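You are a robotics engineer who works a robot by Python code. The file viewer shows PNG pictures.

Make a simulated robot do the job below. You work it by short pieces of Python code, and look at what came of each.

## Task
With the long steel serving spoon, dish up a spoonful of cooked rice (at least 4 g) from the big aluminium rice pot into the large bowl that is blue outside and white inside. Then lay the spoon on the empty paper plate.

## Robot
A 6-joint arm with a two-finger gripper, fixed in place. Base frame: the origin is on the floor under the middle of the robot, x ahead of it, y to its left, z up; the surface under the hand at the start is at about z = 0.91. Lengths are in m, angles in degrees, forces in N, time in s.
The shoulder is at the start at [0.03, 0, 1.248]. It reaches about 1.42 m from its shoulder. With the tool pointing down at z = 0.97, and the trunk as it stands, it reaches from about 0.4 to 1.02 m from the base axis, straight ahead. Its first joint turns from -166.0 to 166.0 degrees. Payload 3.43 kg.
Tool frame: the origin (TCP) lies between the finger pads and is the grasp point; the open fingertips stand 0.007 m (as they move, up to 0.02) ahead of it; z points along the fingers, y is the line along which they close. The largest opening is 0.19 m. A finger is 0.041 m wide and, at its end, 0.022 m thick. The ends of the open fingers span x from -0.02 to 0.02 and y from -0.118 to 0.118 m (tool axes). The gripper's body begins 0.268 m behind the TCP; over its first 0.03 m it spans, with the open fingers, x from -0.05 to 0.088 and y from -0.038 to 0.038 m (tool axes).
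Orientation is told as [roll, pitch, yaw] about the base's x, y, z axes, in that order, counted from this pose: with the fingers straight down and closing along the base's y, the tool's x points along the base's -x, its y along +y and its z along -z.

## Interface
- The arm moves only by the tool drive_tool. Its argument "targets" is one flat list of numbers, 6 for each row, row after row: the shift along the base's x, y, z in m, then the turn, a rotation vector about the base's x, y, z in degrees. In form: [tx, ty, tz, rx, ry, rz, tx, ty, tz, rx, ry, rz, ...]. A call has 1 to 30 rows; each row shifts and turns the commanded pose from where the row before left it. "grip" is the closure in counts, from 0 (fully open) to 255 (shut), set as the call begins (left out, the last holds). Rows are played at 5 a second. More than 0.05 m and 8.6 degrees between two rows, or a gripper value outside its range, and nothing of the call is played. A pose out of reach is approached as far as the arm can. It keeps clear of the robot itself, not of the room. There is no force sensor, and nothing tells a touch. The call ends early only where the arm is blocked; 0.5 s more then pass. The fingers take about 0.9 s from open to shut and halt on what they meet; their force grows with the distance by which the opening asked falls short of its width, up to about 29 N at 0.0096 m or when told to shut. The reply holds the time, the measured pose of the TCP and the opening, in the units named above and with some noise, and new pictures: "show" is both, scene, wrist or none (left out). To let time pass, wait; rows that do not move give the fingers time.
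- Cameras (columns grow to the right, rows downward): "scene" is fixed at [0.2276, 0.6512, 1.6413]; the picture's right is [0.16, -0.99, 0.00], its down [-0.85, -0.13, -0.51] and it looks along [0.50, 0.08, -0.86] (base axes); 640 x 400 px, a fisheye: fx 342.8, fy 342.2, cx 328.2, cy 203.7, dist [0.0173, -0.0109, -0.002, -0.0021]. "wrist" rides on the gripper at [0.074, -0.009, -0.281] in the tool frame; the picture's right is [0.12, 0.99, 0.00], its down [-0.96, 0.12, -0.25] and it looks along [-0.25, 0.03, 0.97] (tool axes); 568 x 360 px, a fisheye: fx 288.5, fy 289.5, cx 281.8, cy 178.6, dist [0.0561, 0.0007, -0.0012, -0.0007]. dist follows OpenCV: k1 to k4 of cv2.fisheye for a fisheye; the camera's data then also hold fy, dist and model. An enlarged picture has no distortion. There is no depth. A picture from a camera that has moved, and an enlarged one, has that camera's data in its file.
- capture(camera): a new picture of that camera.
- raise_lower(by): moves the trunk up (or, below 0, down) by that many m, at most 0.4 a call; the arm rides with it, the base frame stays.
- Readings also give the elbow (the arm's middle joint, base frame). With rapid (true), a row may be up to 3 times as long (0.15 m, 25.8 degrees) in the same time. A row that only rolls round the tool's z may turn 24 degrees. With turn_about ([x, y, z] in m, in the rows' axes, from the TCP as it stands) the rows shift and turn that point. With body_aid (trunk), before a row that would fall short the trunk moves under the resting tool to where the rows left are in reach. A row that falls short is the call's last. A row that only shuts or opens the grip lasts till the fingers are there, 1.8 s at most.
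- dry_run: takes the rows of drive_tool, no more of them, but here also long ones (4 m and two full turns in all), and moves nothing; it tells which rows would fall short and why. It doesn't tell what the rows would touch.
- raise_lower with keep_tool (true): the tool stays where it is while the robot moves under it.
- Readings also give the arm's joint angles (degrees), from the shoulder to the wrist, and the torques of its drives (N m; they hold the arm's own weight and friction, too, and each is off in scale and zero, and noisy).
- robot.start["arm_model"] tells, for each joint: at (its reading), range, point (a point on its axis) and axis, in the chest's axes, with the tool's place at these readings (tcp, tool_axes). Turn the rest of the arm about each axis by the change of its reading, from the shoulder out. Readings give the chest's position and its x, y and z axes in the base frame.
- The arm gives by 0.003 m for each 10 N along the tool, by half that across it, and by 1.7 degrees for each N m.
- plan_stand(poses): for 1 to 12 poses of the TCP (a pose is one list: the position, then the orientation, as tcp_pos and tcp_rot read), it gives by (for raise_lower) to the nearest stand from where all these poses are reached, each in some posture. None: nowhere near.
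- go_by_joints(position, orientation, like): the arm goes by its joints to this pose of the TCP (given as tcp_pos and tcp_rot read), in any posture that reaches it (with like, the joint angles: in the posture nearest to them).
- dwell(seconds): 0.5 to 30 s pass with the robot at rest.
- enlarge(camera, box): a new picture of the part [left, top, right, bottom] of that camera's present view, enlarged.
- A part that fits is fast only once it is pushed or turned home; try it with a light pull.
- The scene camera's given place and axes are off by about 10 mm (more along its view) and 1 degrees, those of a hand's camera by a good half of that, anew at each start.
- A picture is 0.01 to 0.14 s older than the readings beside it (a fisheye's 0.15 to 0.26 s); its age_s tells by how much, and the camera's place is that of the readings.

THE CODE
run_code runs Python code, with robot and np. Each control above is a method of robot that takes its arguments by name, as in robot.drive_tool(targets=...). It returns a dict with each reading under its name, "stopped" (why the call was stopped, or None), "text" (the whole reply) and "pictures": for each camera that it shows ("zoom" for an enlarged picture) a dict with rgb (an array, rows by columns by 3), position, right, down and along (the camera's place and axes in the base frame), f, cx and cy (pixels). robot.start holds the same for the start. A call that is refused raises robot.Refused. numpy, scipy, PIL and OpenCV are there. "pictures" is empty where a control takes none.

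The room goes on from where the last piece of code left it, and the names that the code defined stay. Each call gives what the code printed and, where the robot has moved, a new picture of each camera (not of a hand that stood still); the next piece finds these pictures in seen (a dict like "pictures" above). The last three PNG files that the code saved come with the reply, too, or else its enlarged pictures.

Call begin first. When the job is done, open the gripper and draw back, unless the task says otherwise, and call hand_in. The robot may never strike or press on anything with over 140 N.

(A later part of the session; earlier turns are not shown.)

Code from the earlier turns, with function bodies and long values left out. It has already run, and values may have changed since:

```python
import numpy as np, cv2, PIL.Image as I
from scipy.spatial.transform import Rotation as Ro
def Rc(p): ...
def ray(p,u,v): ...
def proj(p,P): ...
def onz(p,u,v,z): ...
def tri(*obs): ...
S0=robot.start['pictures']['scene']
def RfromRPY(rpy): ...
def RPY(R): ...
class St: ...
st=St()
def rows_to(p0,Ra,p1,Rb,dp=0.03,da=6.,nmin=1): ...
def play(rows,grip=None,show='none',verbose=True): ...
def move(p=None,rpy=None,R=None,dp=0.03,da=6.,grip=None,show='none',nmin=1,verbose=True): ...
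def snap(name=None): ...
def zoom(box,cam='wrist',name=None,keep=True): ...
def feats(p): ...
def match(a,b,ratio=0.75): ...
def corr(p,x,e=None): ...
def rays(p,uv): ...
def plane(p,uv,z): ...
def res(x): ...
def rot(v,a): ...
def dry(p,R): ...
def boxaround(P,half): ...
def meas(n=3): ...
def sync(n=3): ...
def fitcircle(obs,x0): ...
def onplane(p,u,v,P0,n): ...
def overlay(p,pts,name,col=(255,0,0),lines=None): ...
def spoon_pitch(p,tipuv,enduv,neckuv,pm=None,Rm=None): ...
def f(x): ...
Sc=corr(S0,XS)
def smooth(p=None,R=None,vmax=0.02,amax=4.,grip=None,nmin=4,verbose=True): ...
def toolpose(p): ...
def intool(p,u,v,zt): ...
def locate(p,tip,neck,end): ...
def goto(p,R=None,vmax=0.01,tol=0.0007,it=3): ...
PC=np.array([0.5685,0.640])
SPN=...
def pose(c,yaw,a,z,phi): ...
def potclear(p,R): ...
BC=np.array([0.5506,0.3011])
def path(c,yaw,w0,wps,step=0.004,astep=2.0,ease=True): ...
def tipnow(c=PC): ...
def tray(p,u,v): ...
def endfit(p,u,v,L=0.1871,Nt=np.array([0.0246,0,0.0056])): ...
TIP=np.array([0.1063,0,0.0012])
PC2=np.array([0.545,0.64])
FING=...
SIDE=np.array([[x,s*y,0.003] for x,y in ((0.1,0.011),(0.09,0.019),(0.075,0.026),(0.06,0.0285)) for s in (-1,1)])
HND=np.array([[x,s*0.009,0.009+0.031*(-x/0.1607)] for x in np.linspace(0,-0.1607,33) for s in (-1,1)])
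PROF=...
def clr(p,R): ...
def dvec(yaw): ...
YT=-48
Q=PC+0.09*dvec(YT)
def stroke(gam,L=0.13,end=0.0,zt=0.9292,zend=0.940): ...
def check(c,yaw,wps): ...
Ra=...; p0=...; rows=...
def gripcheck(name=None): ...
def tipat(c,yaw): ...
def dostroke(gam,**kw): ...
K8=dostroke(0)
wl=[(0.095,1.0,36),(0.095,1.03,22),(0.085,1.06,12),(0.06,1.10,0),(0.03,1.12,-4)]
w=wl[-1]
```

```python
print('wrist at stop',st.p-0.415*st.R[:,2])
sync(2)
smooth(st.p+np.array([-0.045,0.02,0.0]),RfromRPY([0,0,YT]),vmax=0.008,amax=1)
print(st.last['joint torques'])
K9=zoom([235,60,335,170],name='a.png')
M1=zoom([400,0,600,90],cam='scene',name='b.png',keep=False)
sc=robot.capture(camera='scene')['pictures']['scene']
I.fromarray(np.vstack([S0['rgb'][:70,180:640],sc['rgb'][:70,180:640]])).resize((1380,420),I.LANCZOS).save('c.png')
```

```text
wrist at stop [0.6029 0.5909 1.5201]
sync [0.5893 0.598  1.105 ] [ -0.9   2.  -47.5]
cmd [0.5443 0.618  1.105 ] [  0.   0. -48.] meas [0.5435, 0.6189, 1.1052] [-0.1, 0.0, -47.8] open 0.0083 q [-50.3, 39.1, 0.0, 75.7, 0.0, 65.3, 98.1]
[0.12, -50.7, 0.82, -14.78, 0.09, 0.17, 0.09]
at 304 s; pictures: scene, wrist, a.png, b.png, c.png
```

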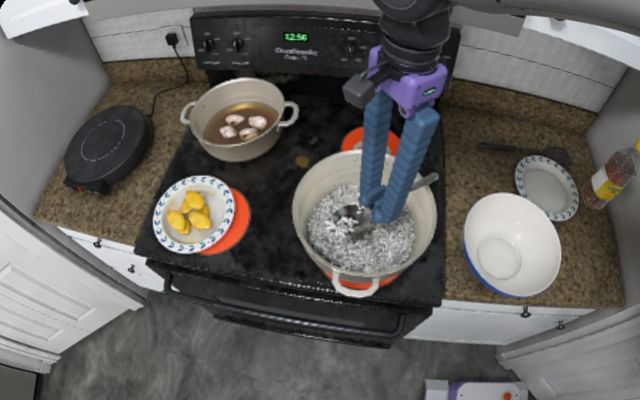

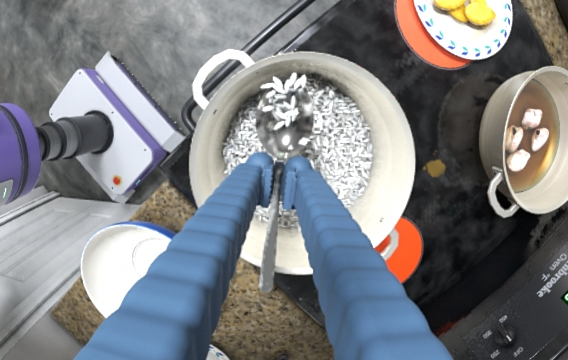

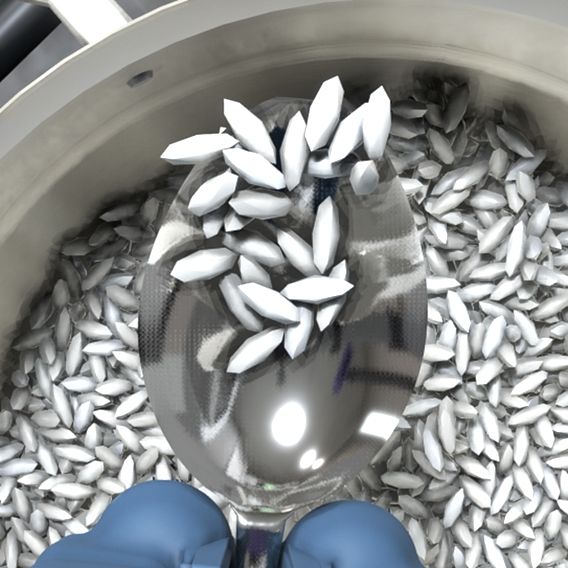

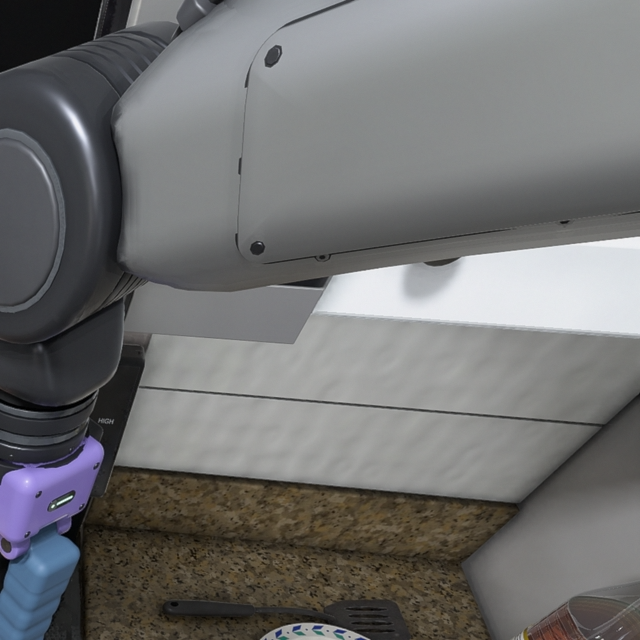

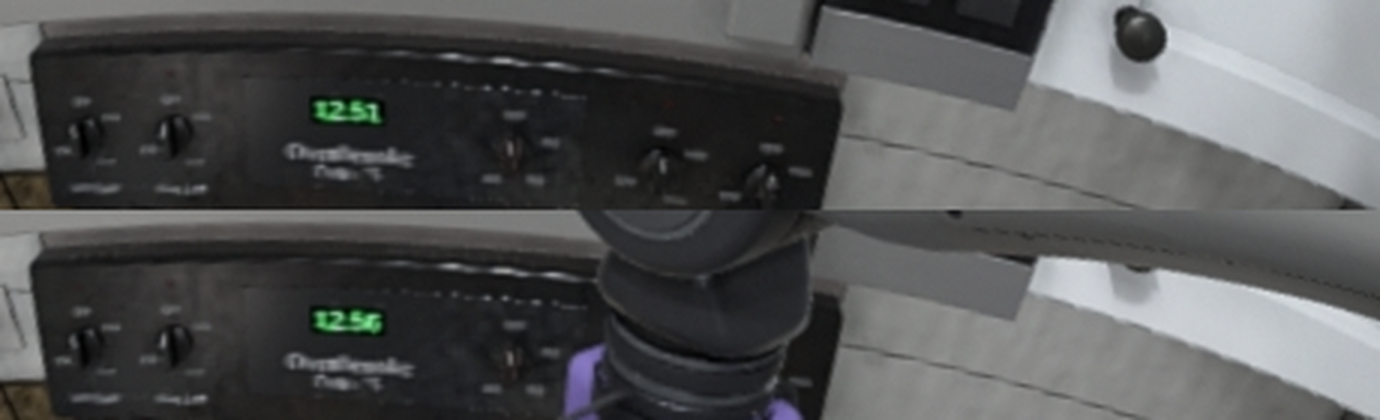

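```python
_play=play
def play(rows,grip=None,show='none',verbose=True):
    p,R=st.p.copy(),st.R.copy()
    for row in rows:
        p=p+np.array(row[:3]); R=Ro.from_rotvec(row[3:],degrees=True).as_matrix()@R; wr=p-0.415*R[:,2]
        if wr[1]>0.3 and wr[2]>1.28 and wr[0]>0.572: raise RuntimeError('guard: wrist %s'%wr)
    return _play(rows,grip,show,verbose)
sync(2)
w=(0.09,1.09,6); smooth(*pose(PC,YT,*w),vmax=0.008,amax=2,verbose=False)
play(path(PC,YT,w,[(0.06,1.04,26),(0.02,1.0,45)],step=0.008,astep=3),verbose=False)
K10=dostroke(18,L=0.125)
smooth(*pose(Q,YT+18,-0.03,0.99,52),vmax=0.01,verbose=False)
K11=dostroke(-18,L=0.125)
smooth(*pose(PC,YT,0.085,0.99,45),vmax=0.01,amax=2.5,verbose=False)
w=(0.085,0.99,45); wl=[(0.09,1.03,22),(0.09,1.06,12),(0.085,1.10,3)]
play(path(PC,YT,w,wl,step=0.006,astep=2),verbose=False); w=wl[-1]; tipat(PC,YT)
K12=zoom([235,60,335,170],name='a.png')
K12b=zoom([170,30,400,310],name='b.png')
zoom([280,140,450,300],cam='scene',name='c.png',keep=False);
```

```text
sync [0.5432 0.6191 1.1052] [ -0.1   0.1 -47.8]
18 [0.0304 0.02   0.0152]
  tip a,lat,z -0.1327 -0.0014 0.9495 phi 61.9 open 0.0083
  tip a,lat,z -0.0231 0.0025 0.9291 phi 49.2 open 0.0083
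-18 [0.0304 0.02   0.0152]
  tip a,lat,z -0.1347 0.0016 0.947 phi 62.3 open 0.0083
  tip a,lat,z -0.0227 -0.0005 0.9301 phi 49.1 open 0.0083
  tip a,lat,z 0.0818 0.0025 1.0817 phi 1.6 open 0.0083
at 355 s; pictures: scene, wrist, a.png, b.png, c.png
```

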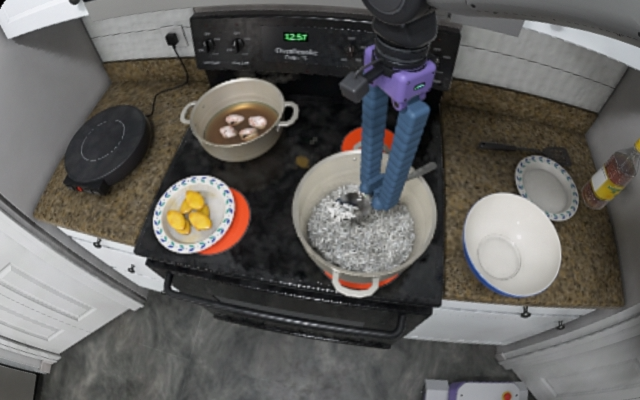

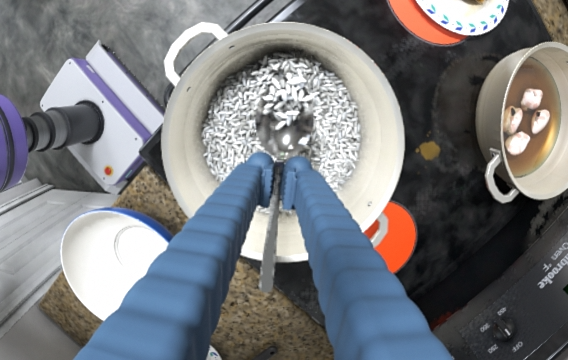

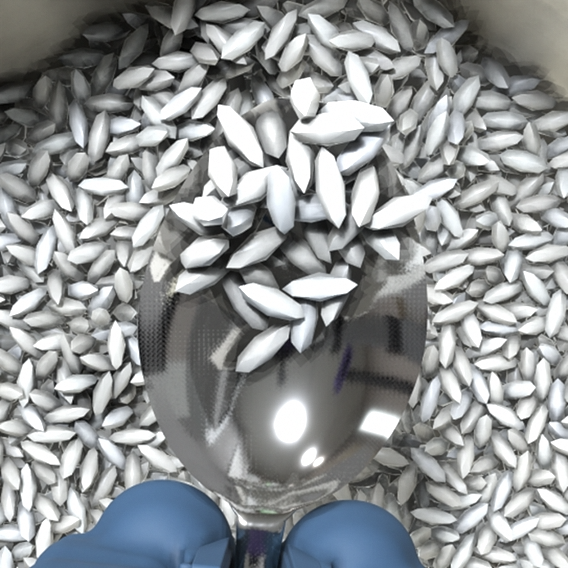

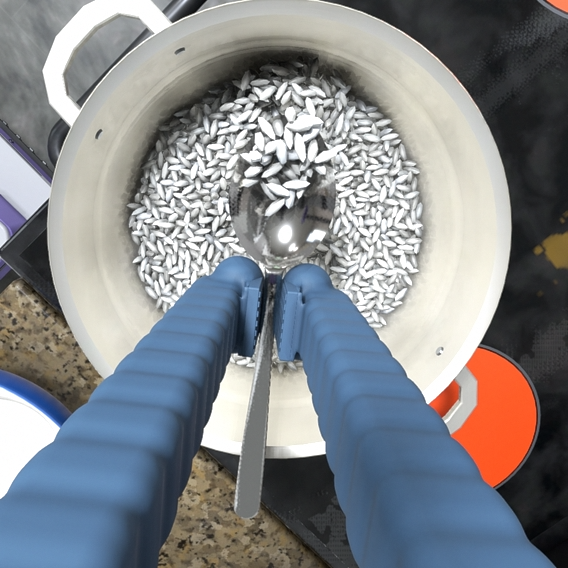

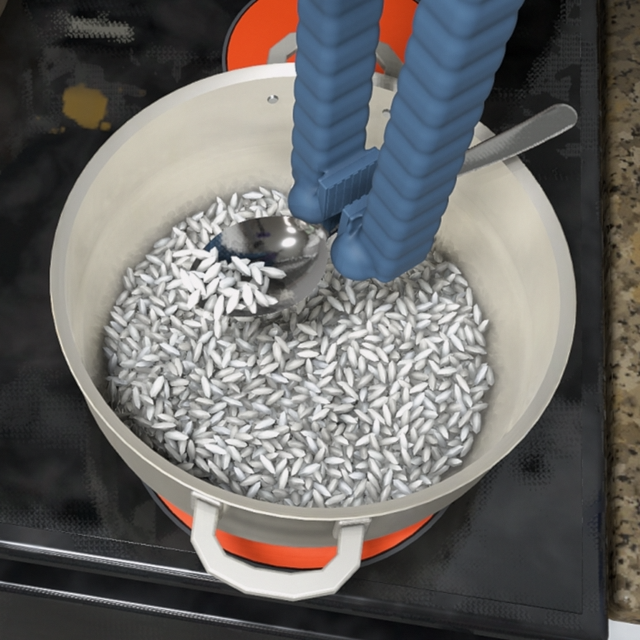

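```python
print(st.last['text'])
def _play(rows,grip=None,show='none',verbose=True):
    r=None
    for i in range(0,len(rows),30):
        ch=rows[i:i+30]; kw=dict(targets=[float(x) for row in ch for x in row])
        if grip is not None: kw['grip']=int(grip)
        r=robot.drive_tool(**kw)
        for row in ch:
            st.p=st.p+np.array(row[:3]); st.R=Ro.from_rotvec(row[3:],degrees=True).as_matrix()@st.R
        st.last=r; pm=np.array(r['tcp_pos']); Rm=RfromRPY(r['tcp_rot'])
        if r['stopped'] or 'short' in r['text'] or np.linalg.norm(pm-st.p)>0.006:
            print('OFF TRACK',st.p,r['text']); st.p=pm; st.R=Rm; raise RuntimeError('off track')
    if verbose: print('cmd',st.p,RPY(st.R).round(1),'meas',r['tcp_pos'],r['tcp_rot'],'open',r['opening'])
    return r
sync(2)
def tiltback(phi=-24,name='a.png'):
    smooth(*pose(PC,YT,0.08,1.115,2),vmax=0.008,amax=2,verbose=False)
    w=(0.05,1.14,0); smooth(*pose(PC2,-90,*w),vmax=0.01,amax=4,verbose=False)
    wl=[(0.05,1.18,-12),(0.05,1.18+(-12-phi)*0.0033,phi)]; print(check(PC2,-90,[w]+wl))
    play(path(PC2,-90,w,wl,step=0.008,astep=2),verbose=False); robot.dwell(seconds=0.7)
    return wl[-1],zoom([235,60,335,170],name=name)
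w,K13=tiltback()
```

```text
time: 354.6
tcp_pos: [0.5828, 0.6199, 1.0858]
tcp_rot: [0.3, -1.6, -48.2]
opening: 0.0083
joint angles: [-49.2, 42.4, 0.0, 71.9, -2.0, 65.6, 98.2]
joint torques: [0.44, -53.44, 1.35, -14.81, 0.0, 0.03, -0.01]
elbow: [0.3014, 0.3171, 1.6393]
trunk travel left (down, up): [-0.225, 0.215]
chest position: [0.0009, -0.0008, 1.246]
chest axes: [[1.0, 0.0, -0.0008], [0.0, 1.0, -0.0002], [0.0008, 0.0002, 1.0]]
sync [0.5828 0.6199 1.0859] [  0.3  -1.6 -48.2]
Traceback (most recent call last):
  File "code41", line 23, in <module>
    w,K13=tiltback()
          ~~~~~~~~^^
  File "code41", line 18, in tiltback
    smooth(*pose(PC,YT,0.08,1.115,2),vmax=0.008,amax=2,verbose=False)
    ~~~~~~^^^^^^^^^^^^^^^^^^^^^^^^^^^^^^^^^^^^^^^^^^^^^^^^^^^^^^^^^^^
  File "code18", line 8, in smooth
    return play([list(dd*k)+list(rv*k) for k in w],grip=grip,verbose=verbose)
  File "code40", line 7, in play
    if wr[1]>0.3 and wr[2]>1.28 and wr[0]>0.572: raise RuntimeError('guard: wrist %s'%wr)
                                                 ^^^^^^^^^^^^^^^^^^^^^^^^^^^^^^^^^^^^^^^^
RuntimeError: guard: wrist [0.5736 0.6273 1.5024]
at 359 s; pictures: scene, wrist
```

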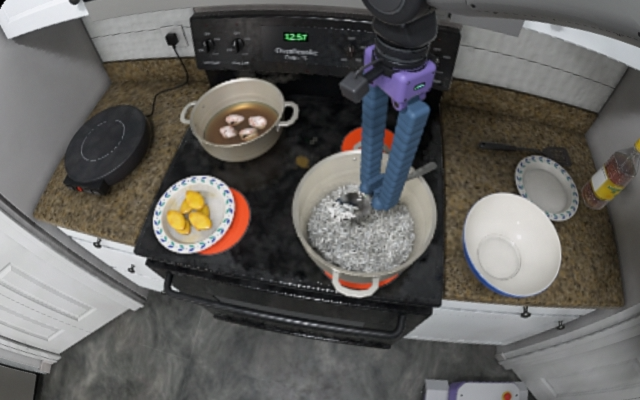

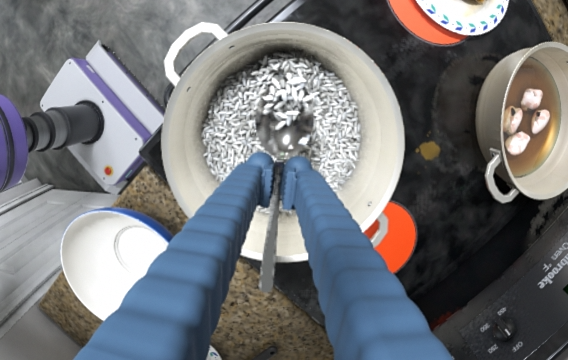

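```python
def play(rows,grip=None,show='none',verbose=True):
    p,R=st.p.copy(),st.R.copy()
    for row in rows:
        p=p+np.array(row[:3]); R=Ro.from_rotvec(row[3:],degrees=True).as_matrix()@R; wr=p-0.415*R[:,2]
        if wr[1]>0.3 and wr[2]>1.28 and wr[0]>0.577: raise RuntimeError('guard: wrist %s'%wr)
    return _play(rows,grip,show,verbose)
PC2=np.array([0.535,0.64])
def tiltback(phi=-24,name='a.png'):
    smooth(*pose(PC,YT,0.097,1.11,3),vmax=0.008,amax=2,verbose=False)
    w=(0.05,1.14,0); smooth(*pose(PC2,-90,*w),vmax=0.01,amax=4,verbose=False)
    wl=[(0.05,1.18,-12),(0.05,1.18+(-12-phi)*0.0035,phi)]; print(check(PC2,-90,[w]+wl))
    play(path(PC2,-90,w,wl,step=0.008,astep=2),verbose=False); robot.dwell(seconds=0.7)
    return wl[-1],zoom([235,60,335,170],name=name)
w,K13=tiltback()
zoom([280,120,450,300],cam='scene',name='c.png',keep=False);
```

```text
[0.1274 0.0499 0.093 ]
at 371 s; pictures: scene, wrist, a.png, c.png
```

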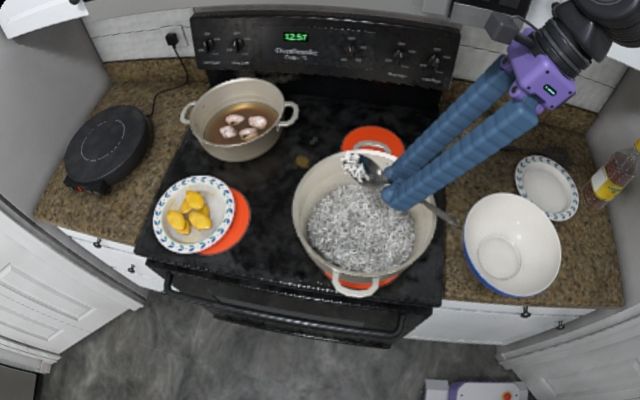

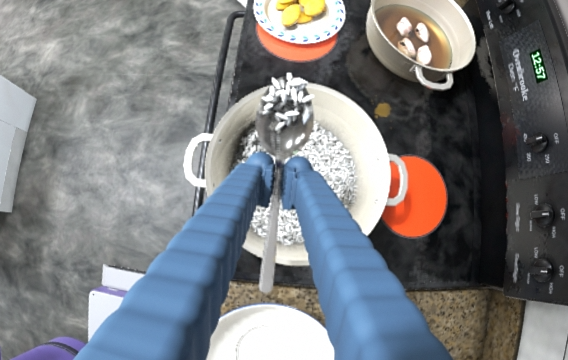

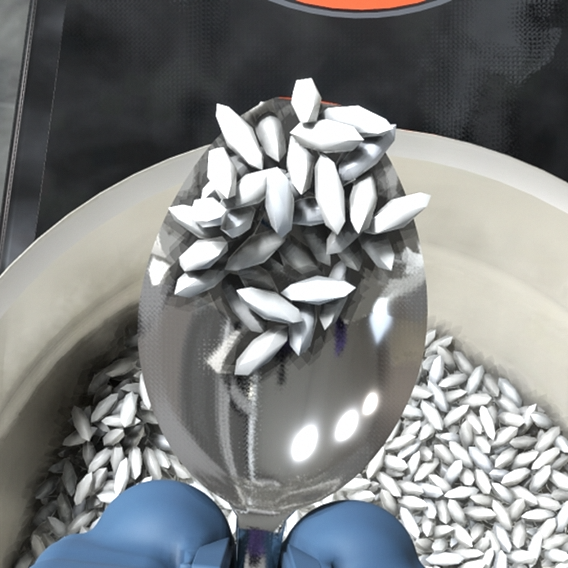

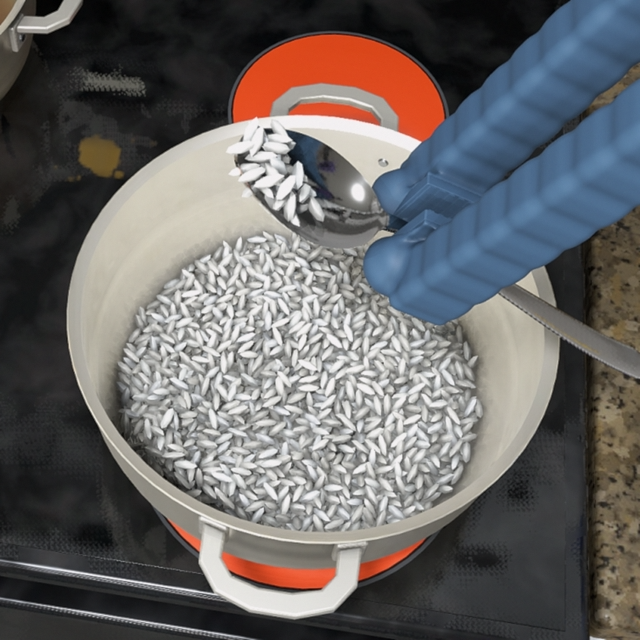

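```python
w1=(0.04,1.265,-38); print(check(PC2,-90,[w,w1]))
play(path(PC2,-90,w,[w1],step=0.008,astep=2),verbose=False); w=w1; robot.dwell(seconds=0.7)
a1=zoom([235,60,335,170])
def shake(v,n=3):
    rows=[]
    for k in range(n): rows+=[list(v)+[0,0,0],list(-np.array(v))+[0,0,0]]
    play(rows+[[0]*6]*2,verbose=False)
shake(0.012*st.R[:,0]); a2=zoom([235,60,335,170])
I.fromarray(np.hstack([a1['rgb'],a2['rgb']])).save('a.png')
zoom([200,20,380,310],name='b.png');
```

```text
[0.1777 0.032  0.1255]
at 380 s; pictures: scene, wrist, a.png, b.png
```

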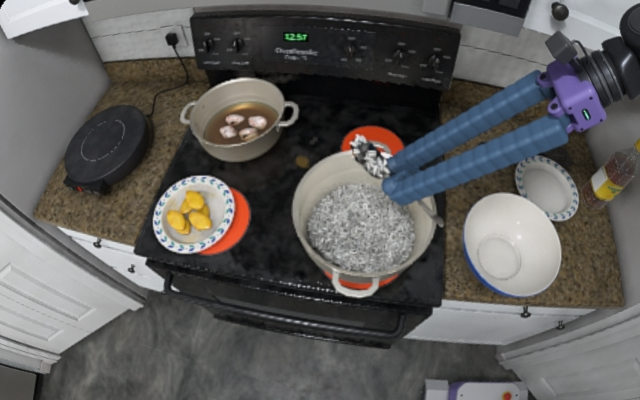

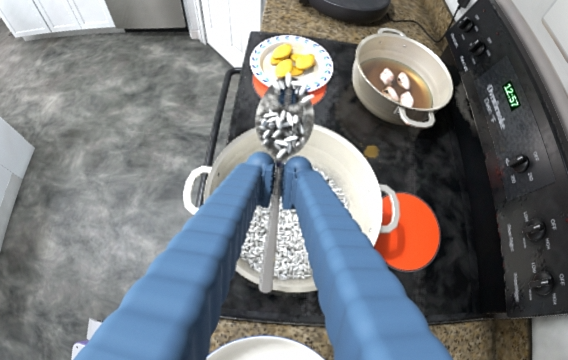

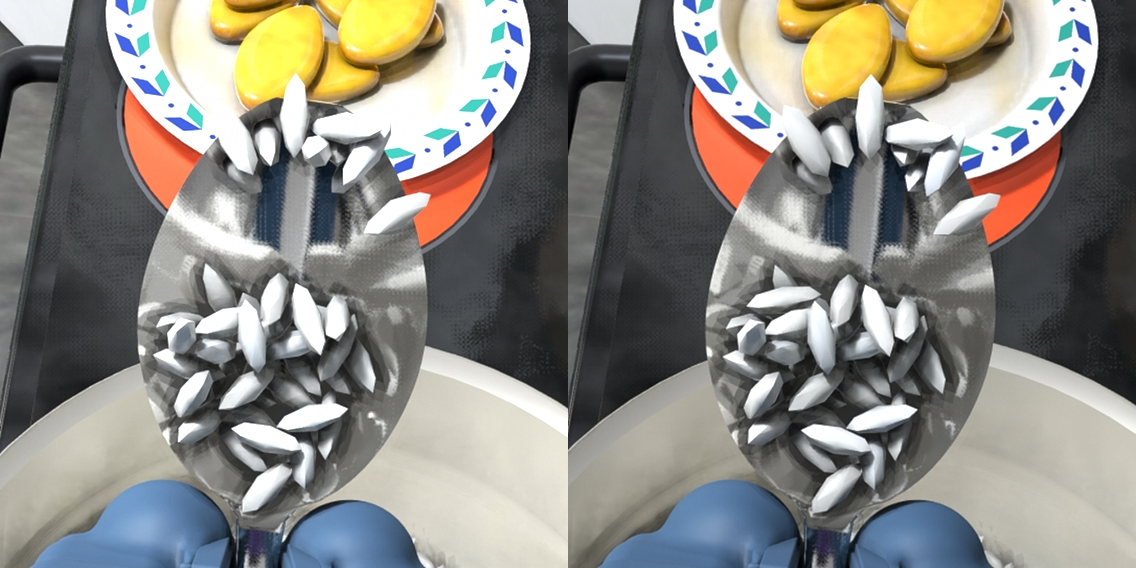

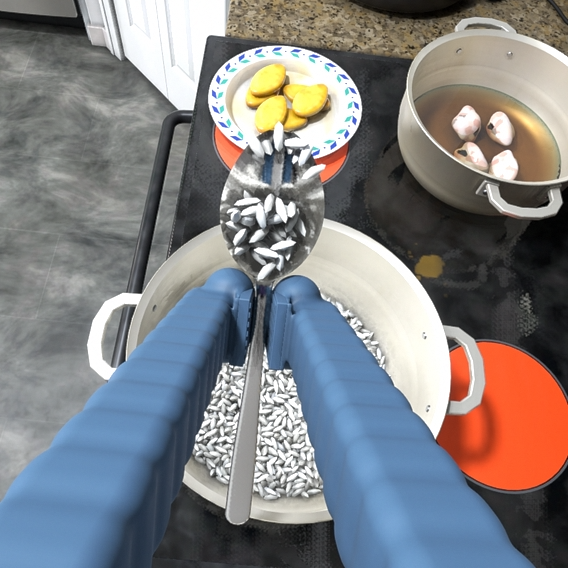

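```python
def untilt(w):
    play(path(PC2,-90,w,[(0.05,1.19,-14),(0.05,1.14,0)],step=0.008,astep=2.5),verbose=False)
    w=(0.097,1.11,4); smooth(*pose(PC,YT,*w),vmax=0.01,amax=4,verbose=False); return w
def scoop(w,yaw=YT,zt=0.9295):
    wd=[(0.07,1.04,22),(0.04,0.985,38),(0.028,0.952,44)]
    ws=[(0.045,zt,43),(0.08,zt,38.5),(0.098,zt+0.001,35.5),(0.108,zt+0.004,33.5)]
    wl=[(0.112,0.947,30.5),(0.115,0.962,27),(0.117,0.982,23),(0.118,1.0,19),(0.116,1.025,14),(0.11,1.05,9.5),(0.10,1.08,5),(0.097,1.11,3)]
    print(check(PC,yaw,[w]+wd),check(PC,yaw,wd[-1:]+ws),check(PC,yaw,ws[-1:]+wl))
    play(path(PC,yaw,w,wd,step=0.007,astep=2.5),verbose=False); st.p,st.R=tipat(PC,yaw)
    play(path(PC,yaw,wd[-1],ws,step=0.004,astep=1.2),verbose=False); tipat(PC,yaw)
    play(path(PC,yaw,ws[-1],wl,step=0.005,astep=1.5),verbose=False); tipat(PC,yaw)
    return wl[-1]
w=untilt(w); w=scoop(w)
K14=zoom([235,60,335,170],name='a.png'); zoom([200,20,380,310],name='b.png')
zoom([280,140,450,300],cam='scene',name='c.png',keep=False);
```

```text
[0.0671 0.0325 0.0544] [0.0115 0.0115 0.0473] [0.0103 0.0105 0.0473]
  tip a,lat,z 0.0274 -0.0002 0.9513 phi 44.1 open 0.0083
  tip a,lat,z 0.1088 0.0008 0.9356 phi 33.3 open 0.0083
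  tip a,lat,z 0.0965 -0.0002 1.1092 phi 2.9 open 0.0083
at 412 s; pictures: scene, wrist, a.png, b.png, c.png
```

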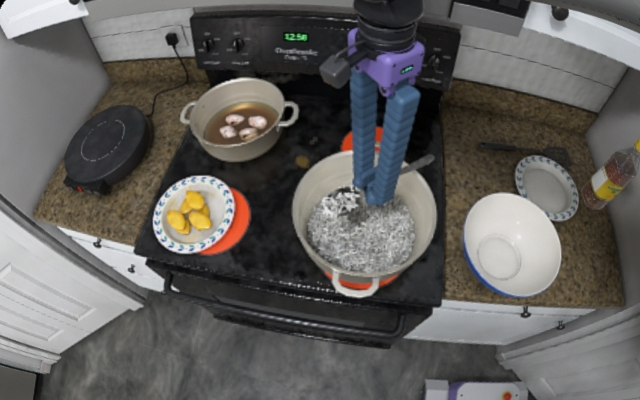

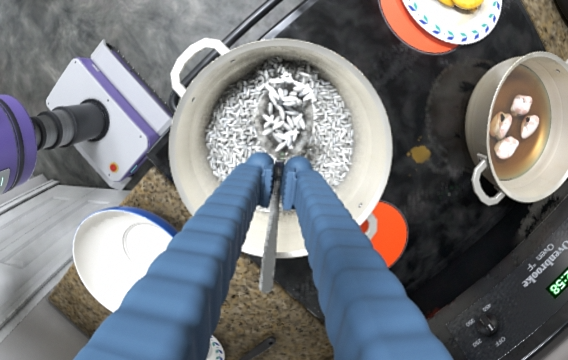

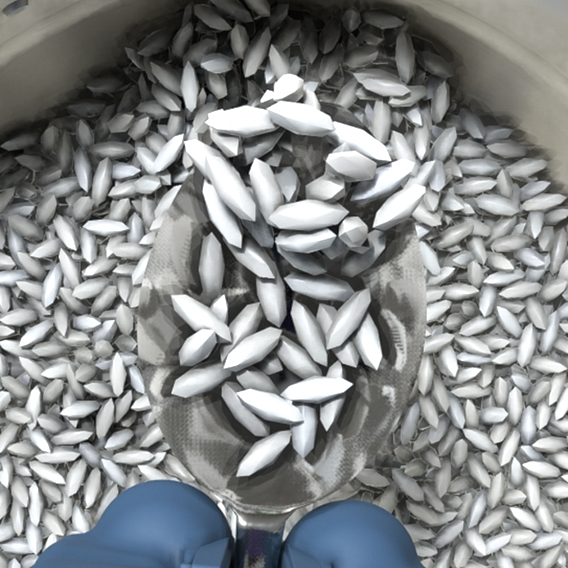

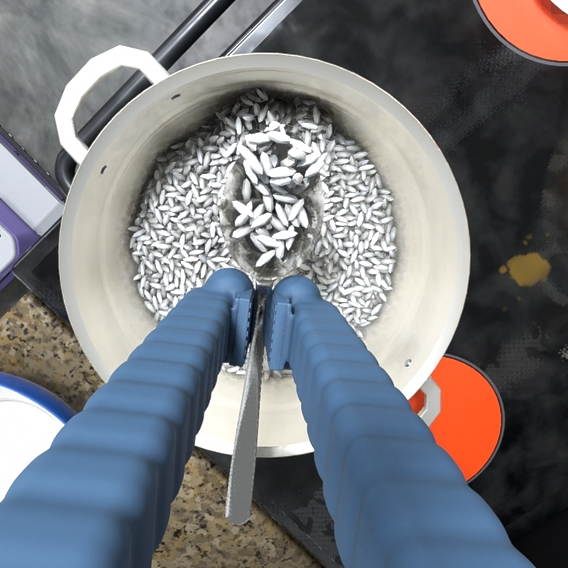

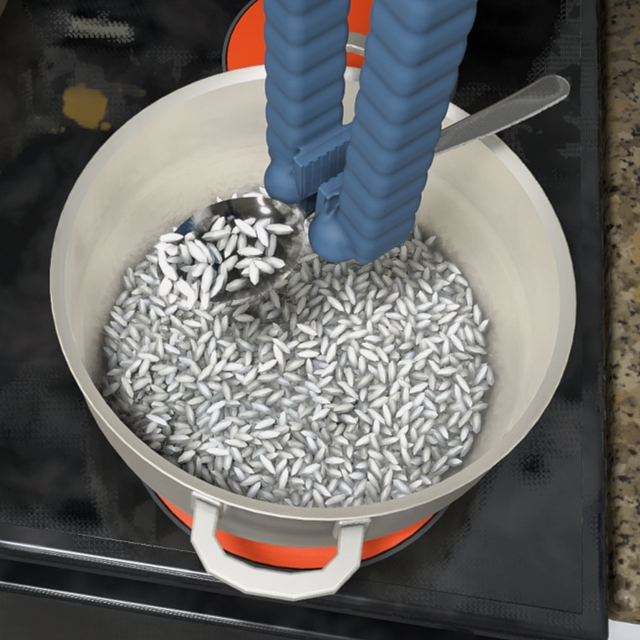

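```python
w,_=tiltback(-33,'a.png')
shake(0.012*st.R[:,0]); a2=zoom([235,60,335,170],name='a.png')
w=untilt(w)
smooth(*pose(PC,YT-10,*w),vmax=0.01,verbose=False)
w=scoop(w,YT-10)
K15=zoom([235,60,335,170],name='b.png'); zoom([200,20,380,310],name='c.png');
```

```text
[0.1274 0.0378 0.093 ]
[0.0671 0.0325 0.0544] [0.0115 0.0115 0.0473] [0.0103 0.0105 0.0473]
  tip a,lat,z 0.0285 -0.0007 0.953 phi 43.9 open 0.0083
  tip a,lat,z 0.1074 0.0017 0.9328 phi 33.6 open 0.0083
  tip a,lat,z 0.0985 0.0004 1.1084 phi 3.2 open 0.0083
at 455 s; pictures: scene, wrist, a.png, b.png, c.png
```

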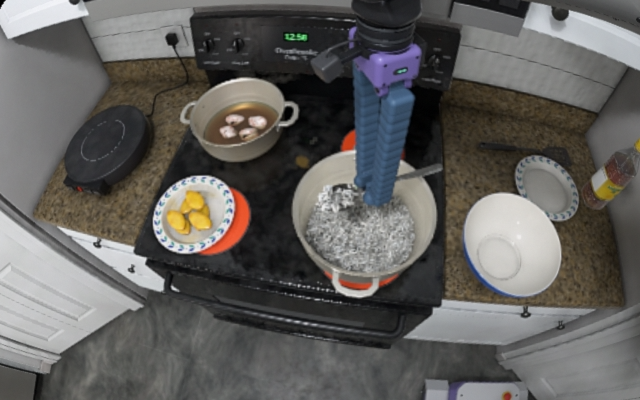

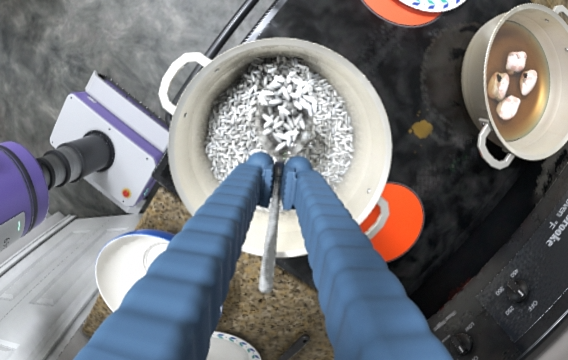

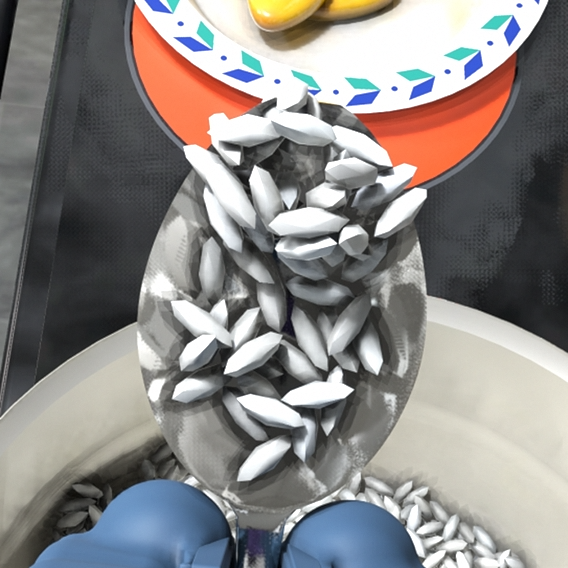

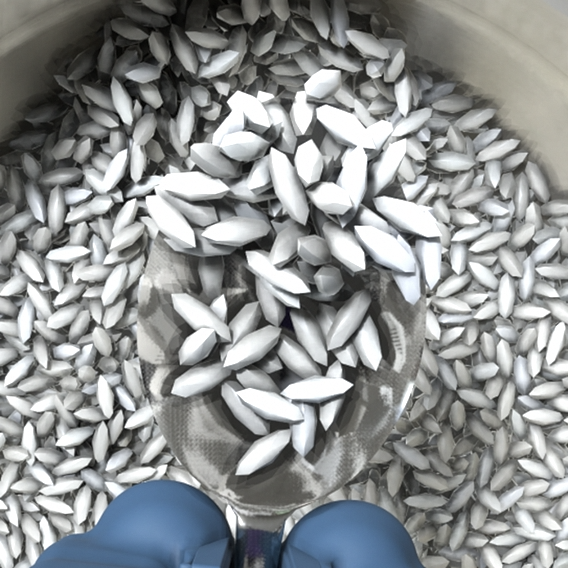

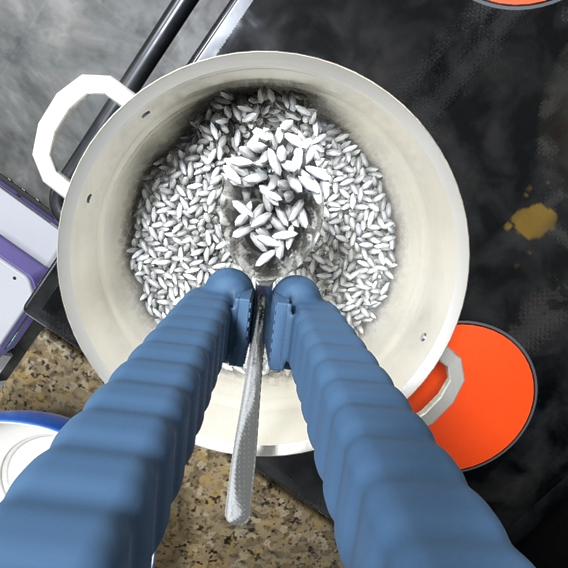

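```python
w,a1=tiltback(-28,'a.png')
shake(0.012*st.R[:,0]); a2=zoom([235,60,335,170])
w1=(0.04,1.165,-8); play(path(PC2,-90,w,[w1],step=0.008,astep=2),verbose=False); w=w1
shake([0,0.008,0],2); shake([0,0,0.006],2); robot.dwell(seconds=1.5)
a3=zoom([235,60,335,170])
I.fromarray(np.hstack([a1['rgb'],a2['rgb'],a3['rgb']])).save('a.png')
u,v=proj(Sc,st.p+st.R@np.array([0.06,0,0]))[0]
zoom([int(u-35),int(v-35),int(u+35),int(v+35)],cam='scene',name='b.png',keep=False);
```

```text
[0.1274 0.043  0.093 ]
at 474 s; pictures: scene, wrist, a.png, b.png
```

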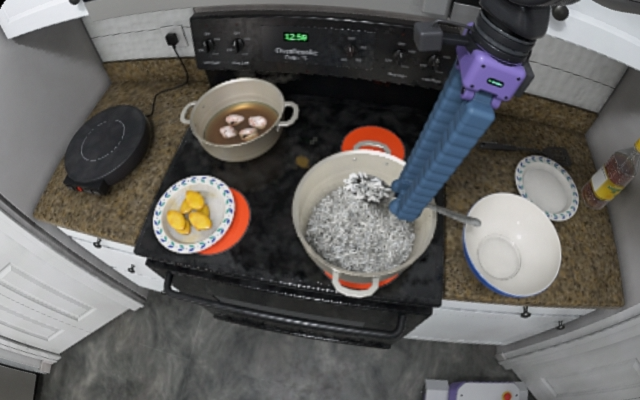

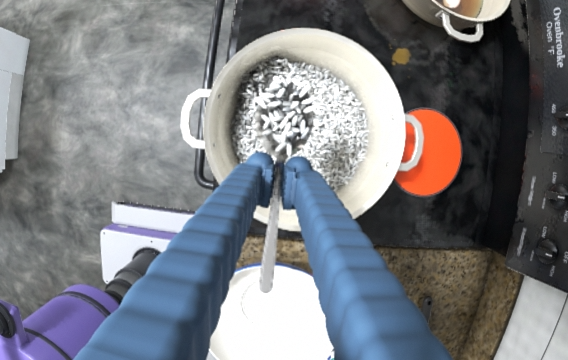

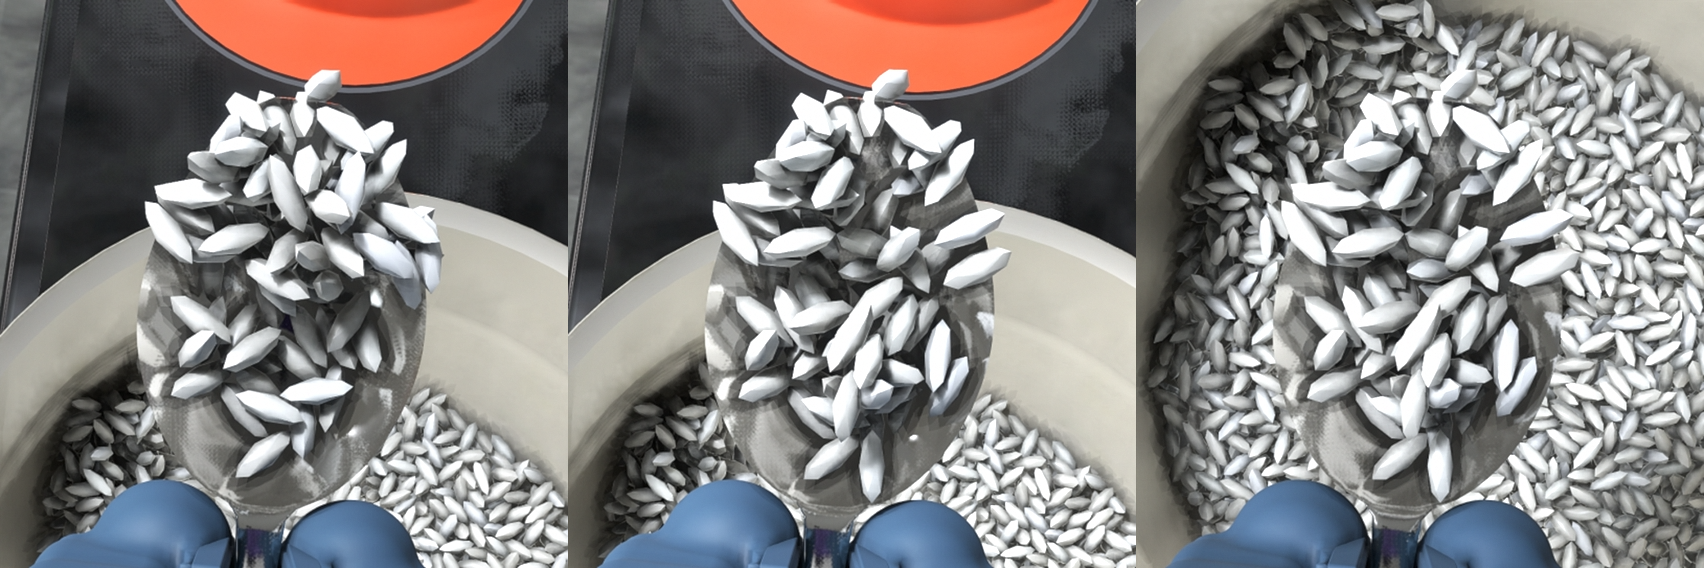

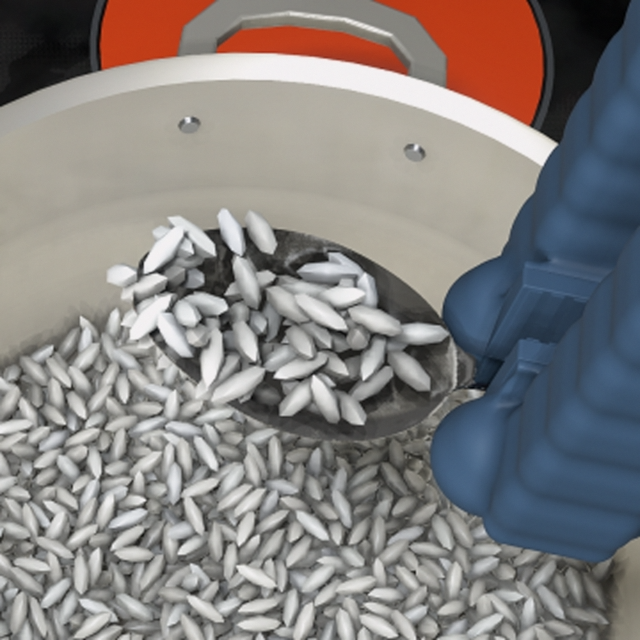

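```python
smooth(*pose(BC,-90,0.04,1.155,-6),vmax=0.014,amax=2)
YD=-42
w=(0.04,1.11,0); smooth(*pose(BC,YD,*w),vmax=0.01,amax=3); tipat(BC,YD)
K16=zoom([170,20,400,310],name='a.png')
BPROF=np.array([(r_,z_) for r_,z_ in zip(np.interp(np.linspace(0,1,60),[0,.25,.5,.75,1],[0,0.055,0.09,0.112,0.1255]),np.interp(np.linspace(0,1,60),[0,.25,.5,.75,1],[0.92,0.92,0.942,0.972,1.006]))])
def clrb(p,R):
    out=[]
    for S in (np.vstack([SPN[:4],SIDE]),HND,FING):
        P=S@R.T+p; r=np.hypot(*(P[:,:2]-BC).T); z=P[:,2]
        out.append(np.hypot(r[:,None]-BPROF[:,0],z[:,None]-BPROF[:,1]).min())
    return np.array(out)
WD=[(0.04,1.04,15),(0.035,0.995,32),(0.025,0.972,50),(0.012,0.965,70),(0.0,0.965,90),(-0.012,0.972,105)]
rows=[];p0,Ra=st.p,st.R
for x in WD:
    p,R=pose(BC,YD,*x); print(x,clrb(p,R),'cam',p+R@np.array([0.1,0,-0.281]),'wrist',p-0.415*R[:,2]); rows+=rows_to(p0,Ra,p,R,0.5,90); p0,Ra=p,R
print(robot.dry_run(targets=[float(x) for r in rows for x in r])['text'])
```

```text
cmd [0.5506 0.2353 1.1451] [ -0.   6. -90.] meas [0.5496, 0.235, 1.1449] [-0.1, 5.8, -90.0] open 0.0083
cmd [0.5999 0.2567 1.1112] [  0.   0. -42.] meas [0.5992, 0.2561, 1.1116] [-0.1, 0.1, -41.8] open 0.0083
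  tip a,lat,z 0.0399 0.0014 1.1105 phi -0.1 open 0.0083
(0.04, 1.04, 15) [0.092  0.0581 0.0581] cam [0.4711 0.3727 1.3142] wrist [0.5171 0.3312 1.4695]
(0.035, 0.995, 32) [0.0718 0.0598 0.0564] cam [0.4174 0.421  1.2377] wrist [0.4277 0.4118 1.4043]
(0.025, 0.972, 50) [0.052  0.0806 0.0748] cam [0.3744 0.4598 1.1582] wrist [0.3459 0.4854 1.321 ]
(0.012, 0.965, 70) [0.045  0.1083 0.082 ] cam [0.3462 0.4851 1.0674] wrist [0.2781 0.5465 1.2072]
(0.0, 0.965, 90) [0.045  0.131  0.0444] cam [0.3409 0.4899 0.9713] wrist [0.2413 0.5796 1.0713]
(-0.012, 0.972, 105) [0.052  0.1337 0.0172] cam [0.3557 0.4766 0.905 ] wrist [0.2403 0.5805 0.967 ]
would fall short: row 6 (row 6: joint 6 at its end (1 is at the shoulder); short by 0.015 m and 15.0 degrees; another posture of the arm reaches the last pose; with body_aid the robot looks for a place from which the rows are in reach)
at 490 s; pictures: scene, wrist, a.png
```

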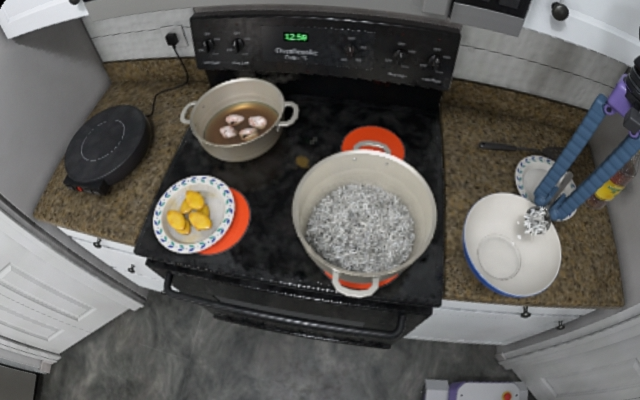

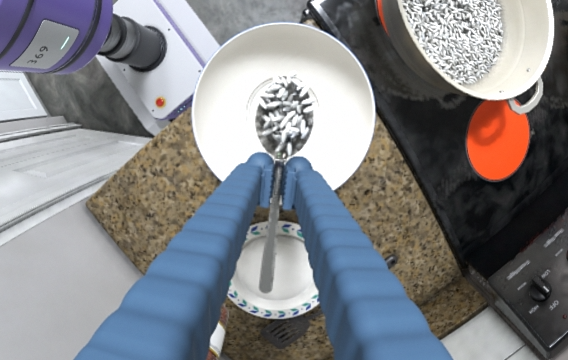

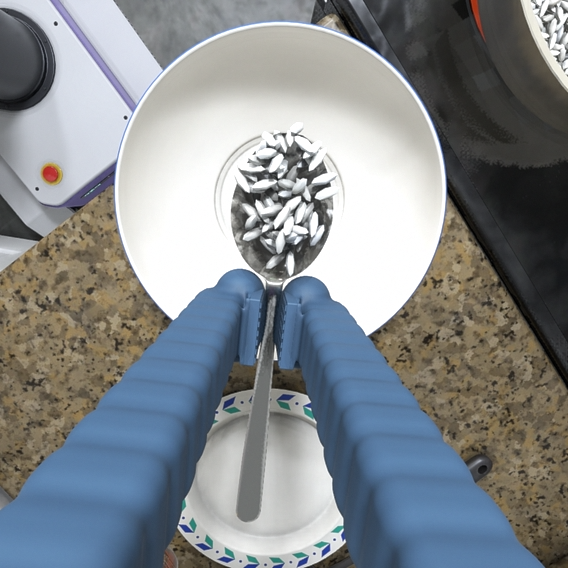

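```python
play(path(BC,YD,w,WD[:4],step=0.006,astep=2),verbose=False); w=WD[3]; tipat(BC,YD)
zoom([200,20,380,310],name='a.png')
w1=(0.003,0.968,85); play(path(BC,YD,w,[w1],step=0.006,astep=1.5),verbose=False); w=w1; tipat(BC,YD); print(st.last['joint angles'])
zoom([200,20,380,310],name='b.png')
zoom([450,180,580,310],cam='scene',name='c.png',keep=False);
```

```text
tip a,lat,z 0.0127 0.0009 0.9633 phi 70.2 open 0.0083
  tip a,lat,z 0.0029 0.0018 0.9667 phi 85.1 open 0.0083
[-69.3, 56.4, 0.0, 114.4, -68.1, 88.5, 171.5]
at 505 s; pictures: scene, wrist, a.png, b.png, c.png
```

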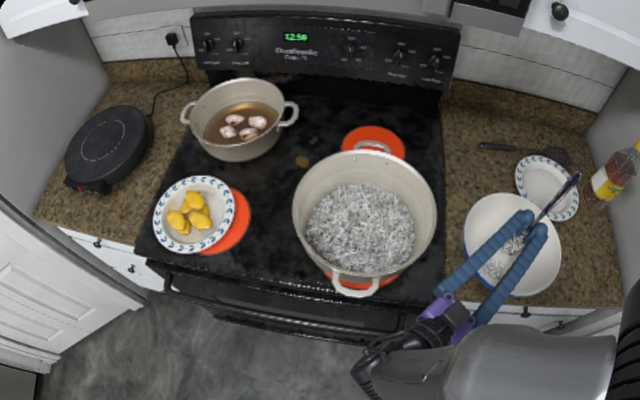

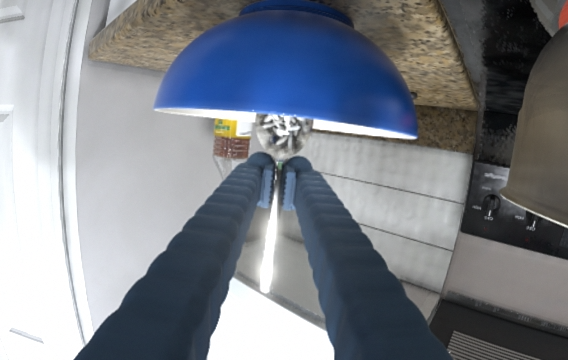

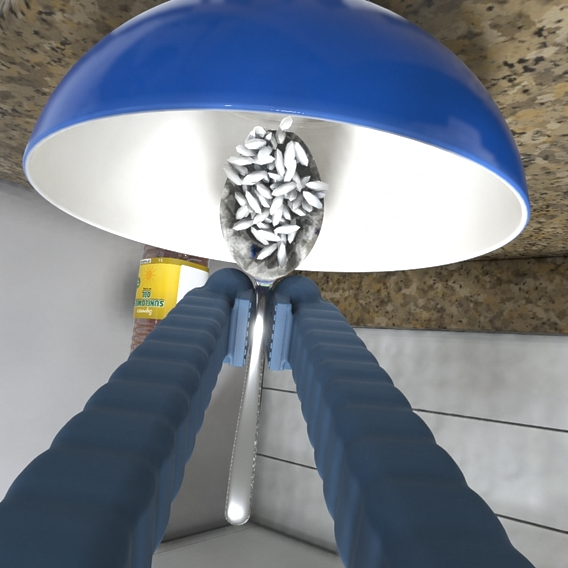

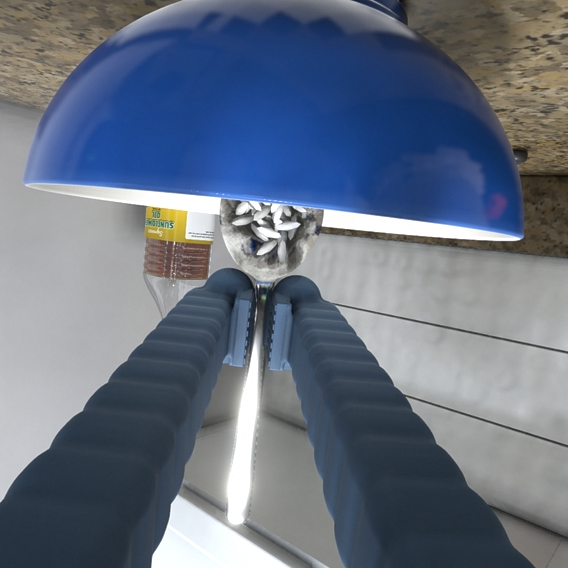

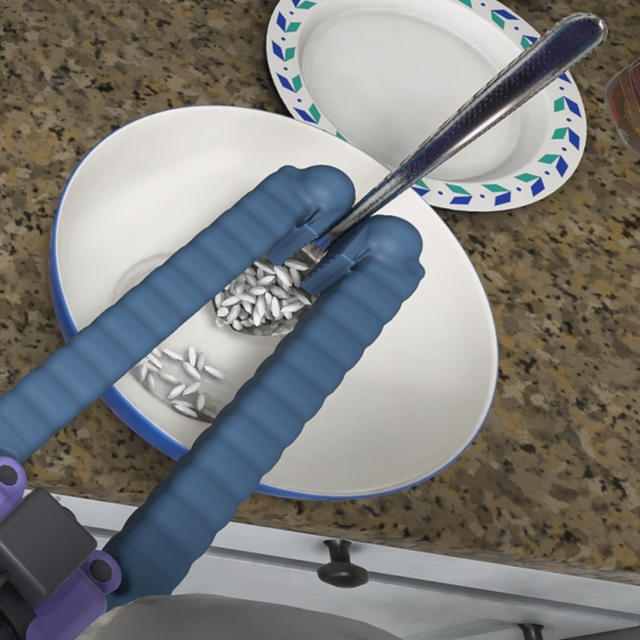

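```python
def pose2(a,z,phi,roll,yaw=YD):
    p,R=pose(BC,yaw,a,z,phi); tip=p+R@TIP; R=rot(R[:,2],roll)@R
    return tip-R@TIP,R
for x in [(0.0,0.968,90,-12),(0.0,0.975,97,-20),(0.0,0.985,105,-28)]:
    p,R=pose2(*x); print(x,clrb(p,R),'cam',p+R@np.array([0.1,0,-0.281]),'wrist',p-0.415*R[:,2]); dry(p,R)
smooth(*pose2(0.003,0.968,85,-12),vmax=0.005,amax=2,verbose=False)
smooth(*pose2(0.0,0.970,92,-15),vmax=0.005,amax=1.5,verbose=False); robot.dwell(seconds=1.0); print(st.last['joint angles'])
zoom([455,185,575,305],cam='scene',name='a.png',keep=False)
shake(-0.02*st.R[:,2],4); robot.dwell(seconds=1.0)
zoom([455,185,575,305],cam='scene',name='b.png',keep=False)
zoom([200,20,380,310],name='c.png');
```

```text
(0.0, 0.968, 90, -12) [0.048  0.1135 0.0363] cam [0.3418 0.4909 0.9742] wrist [0.2561 0.596  1.072 ]
every row is in reach
(0.0, 0.975, 97, -20) [0.055  0.1041 0.0219] cam [0.3434 0.4906 0.9465] wrist [0.2589 0.6127 1.0234]
every row is in reach
(0.0, 0.985, 105, -28) [0.065  0.0942 0.0096] cam [0.3489 0.4867 0.9173] wrist [0.2672 0.6234 0.9679]
every row is in reach
[-69.4, 62.3, 0.0, 108.0, -69.2, 95.6, 155.9]
at 514 s; pictures: scene, wrist, a.png, b.png, c.png
```

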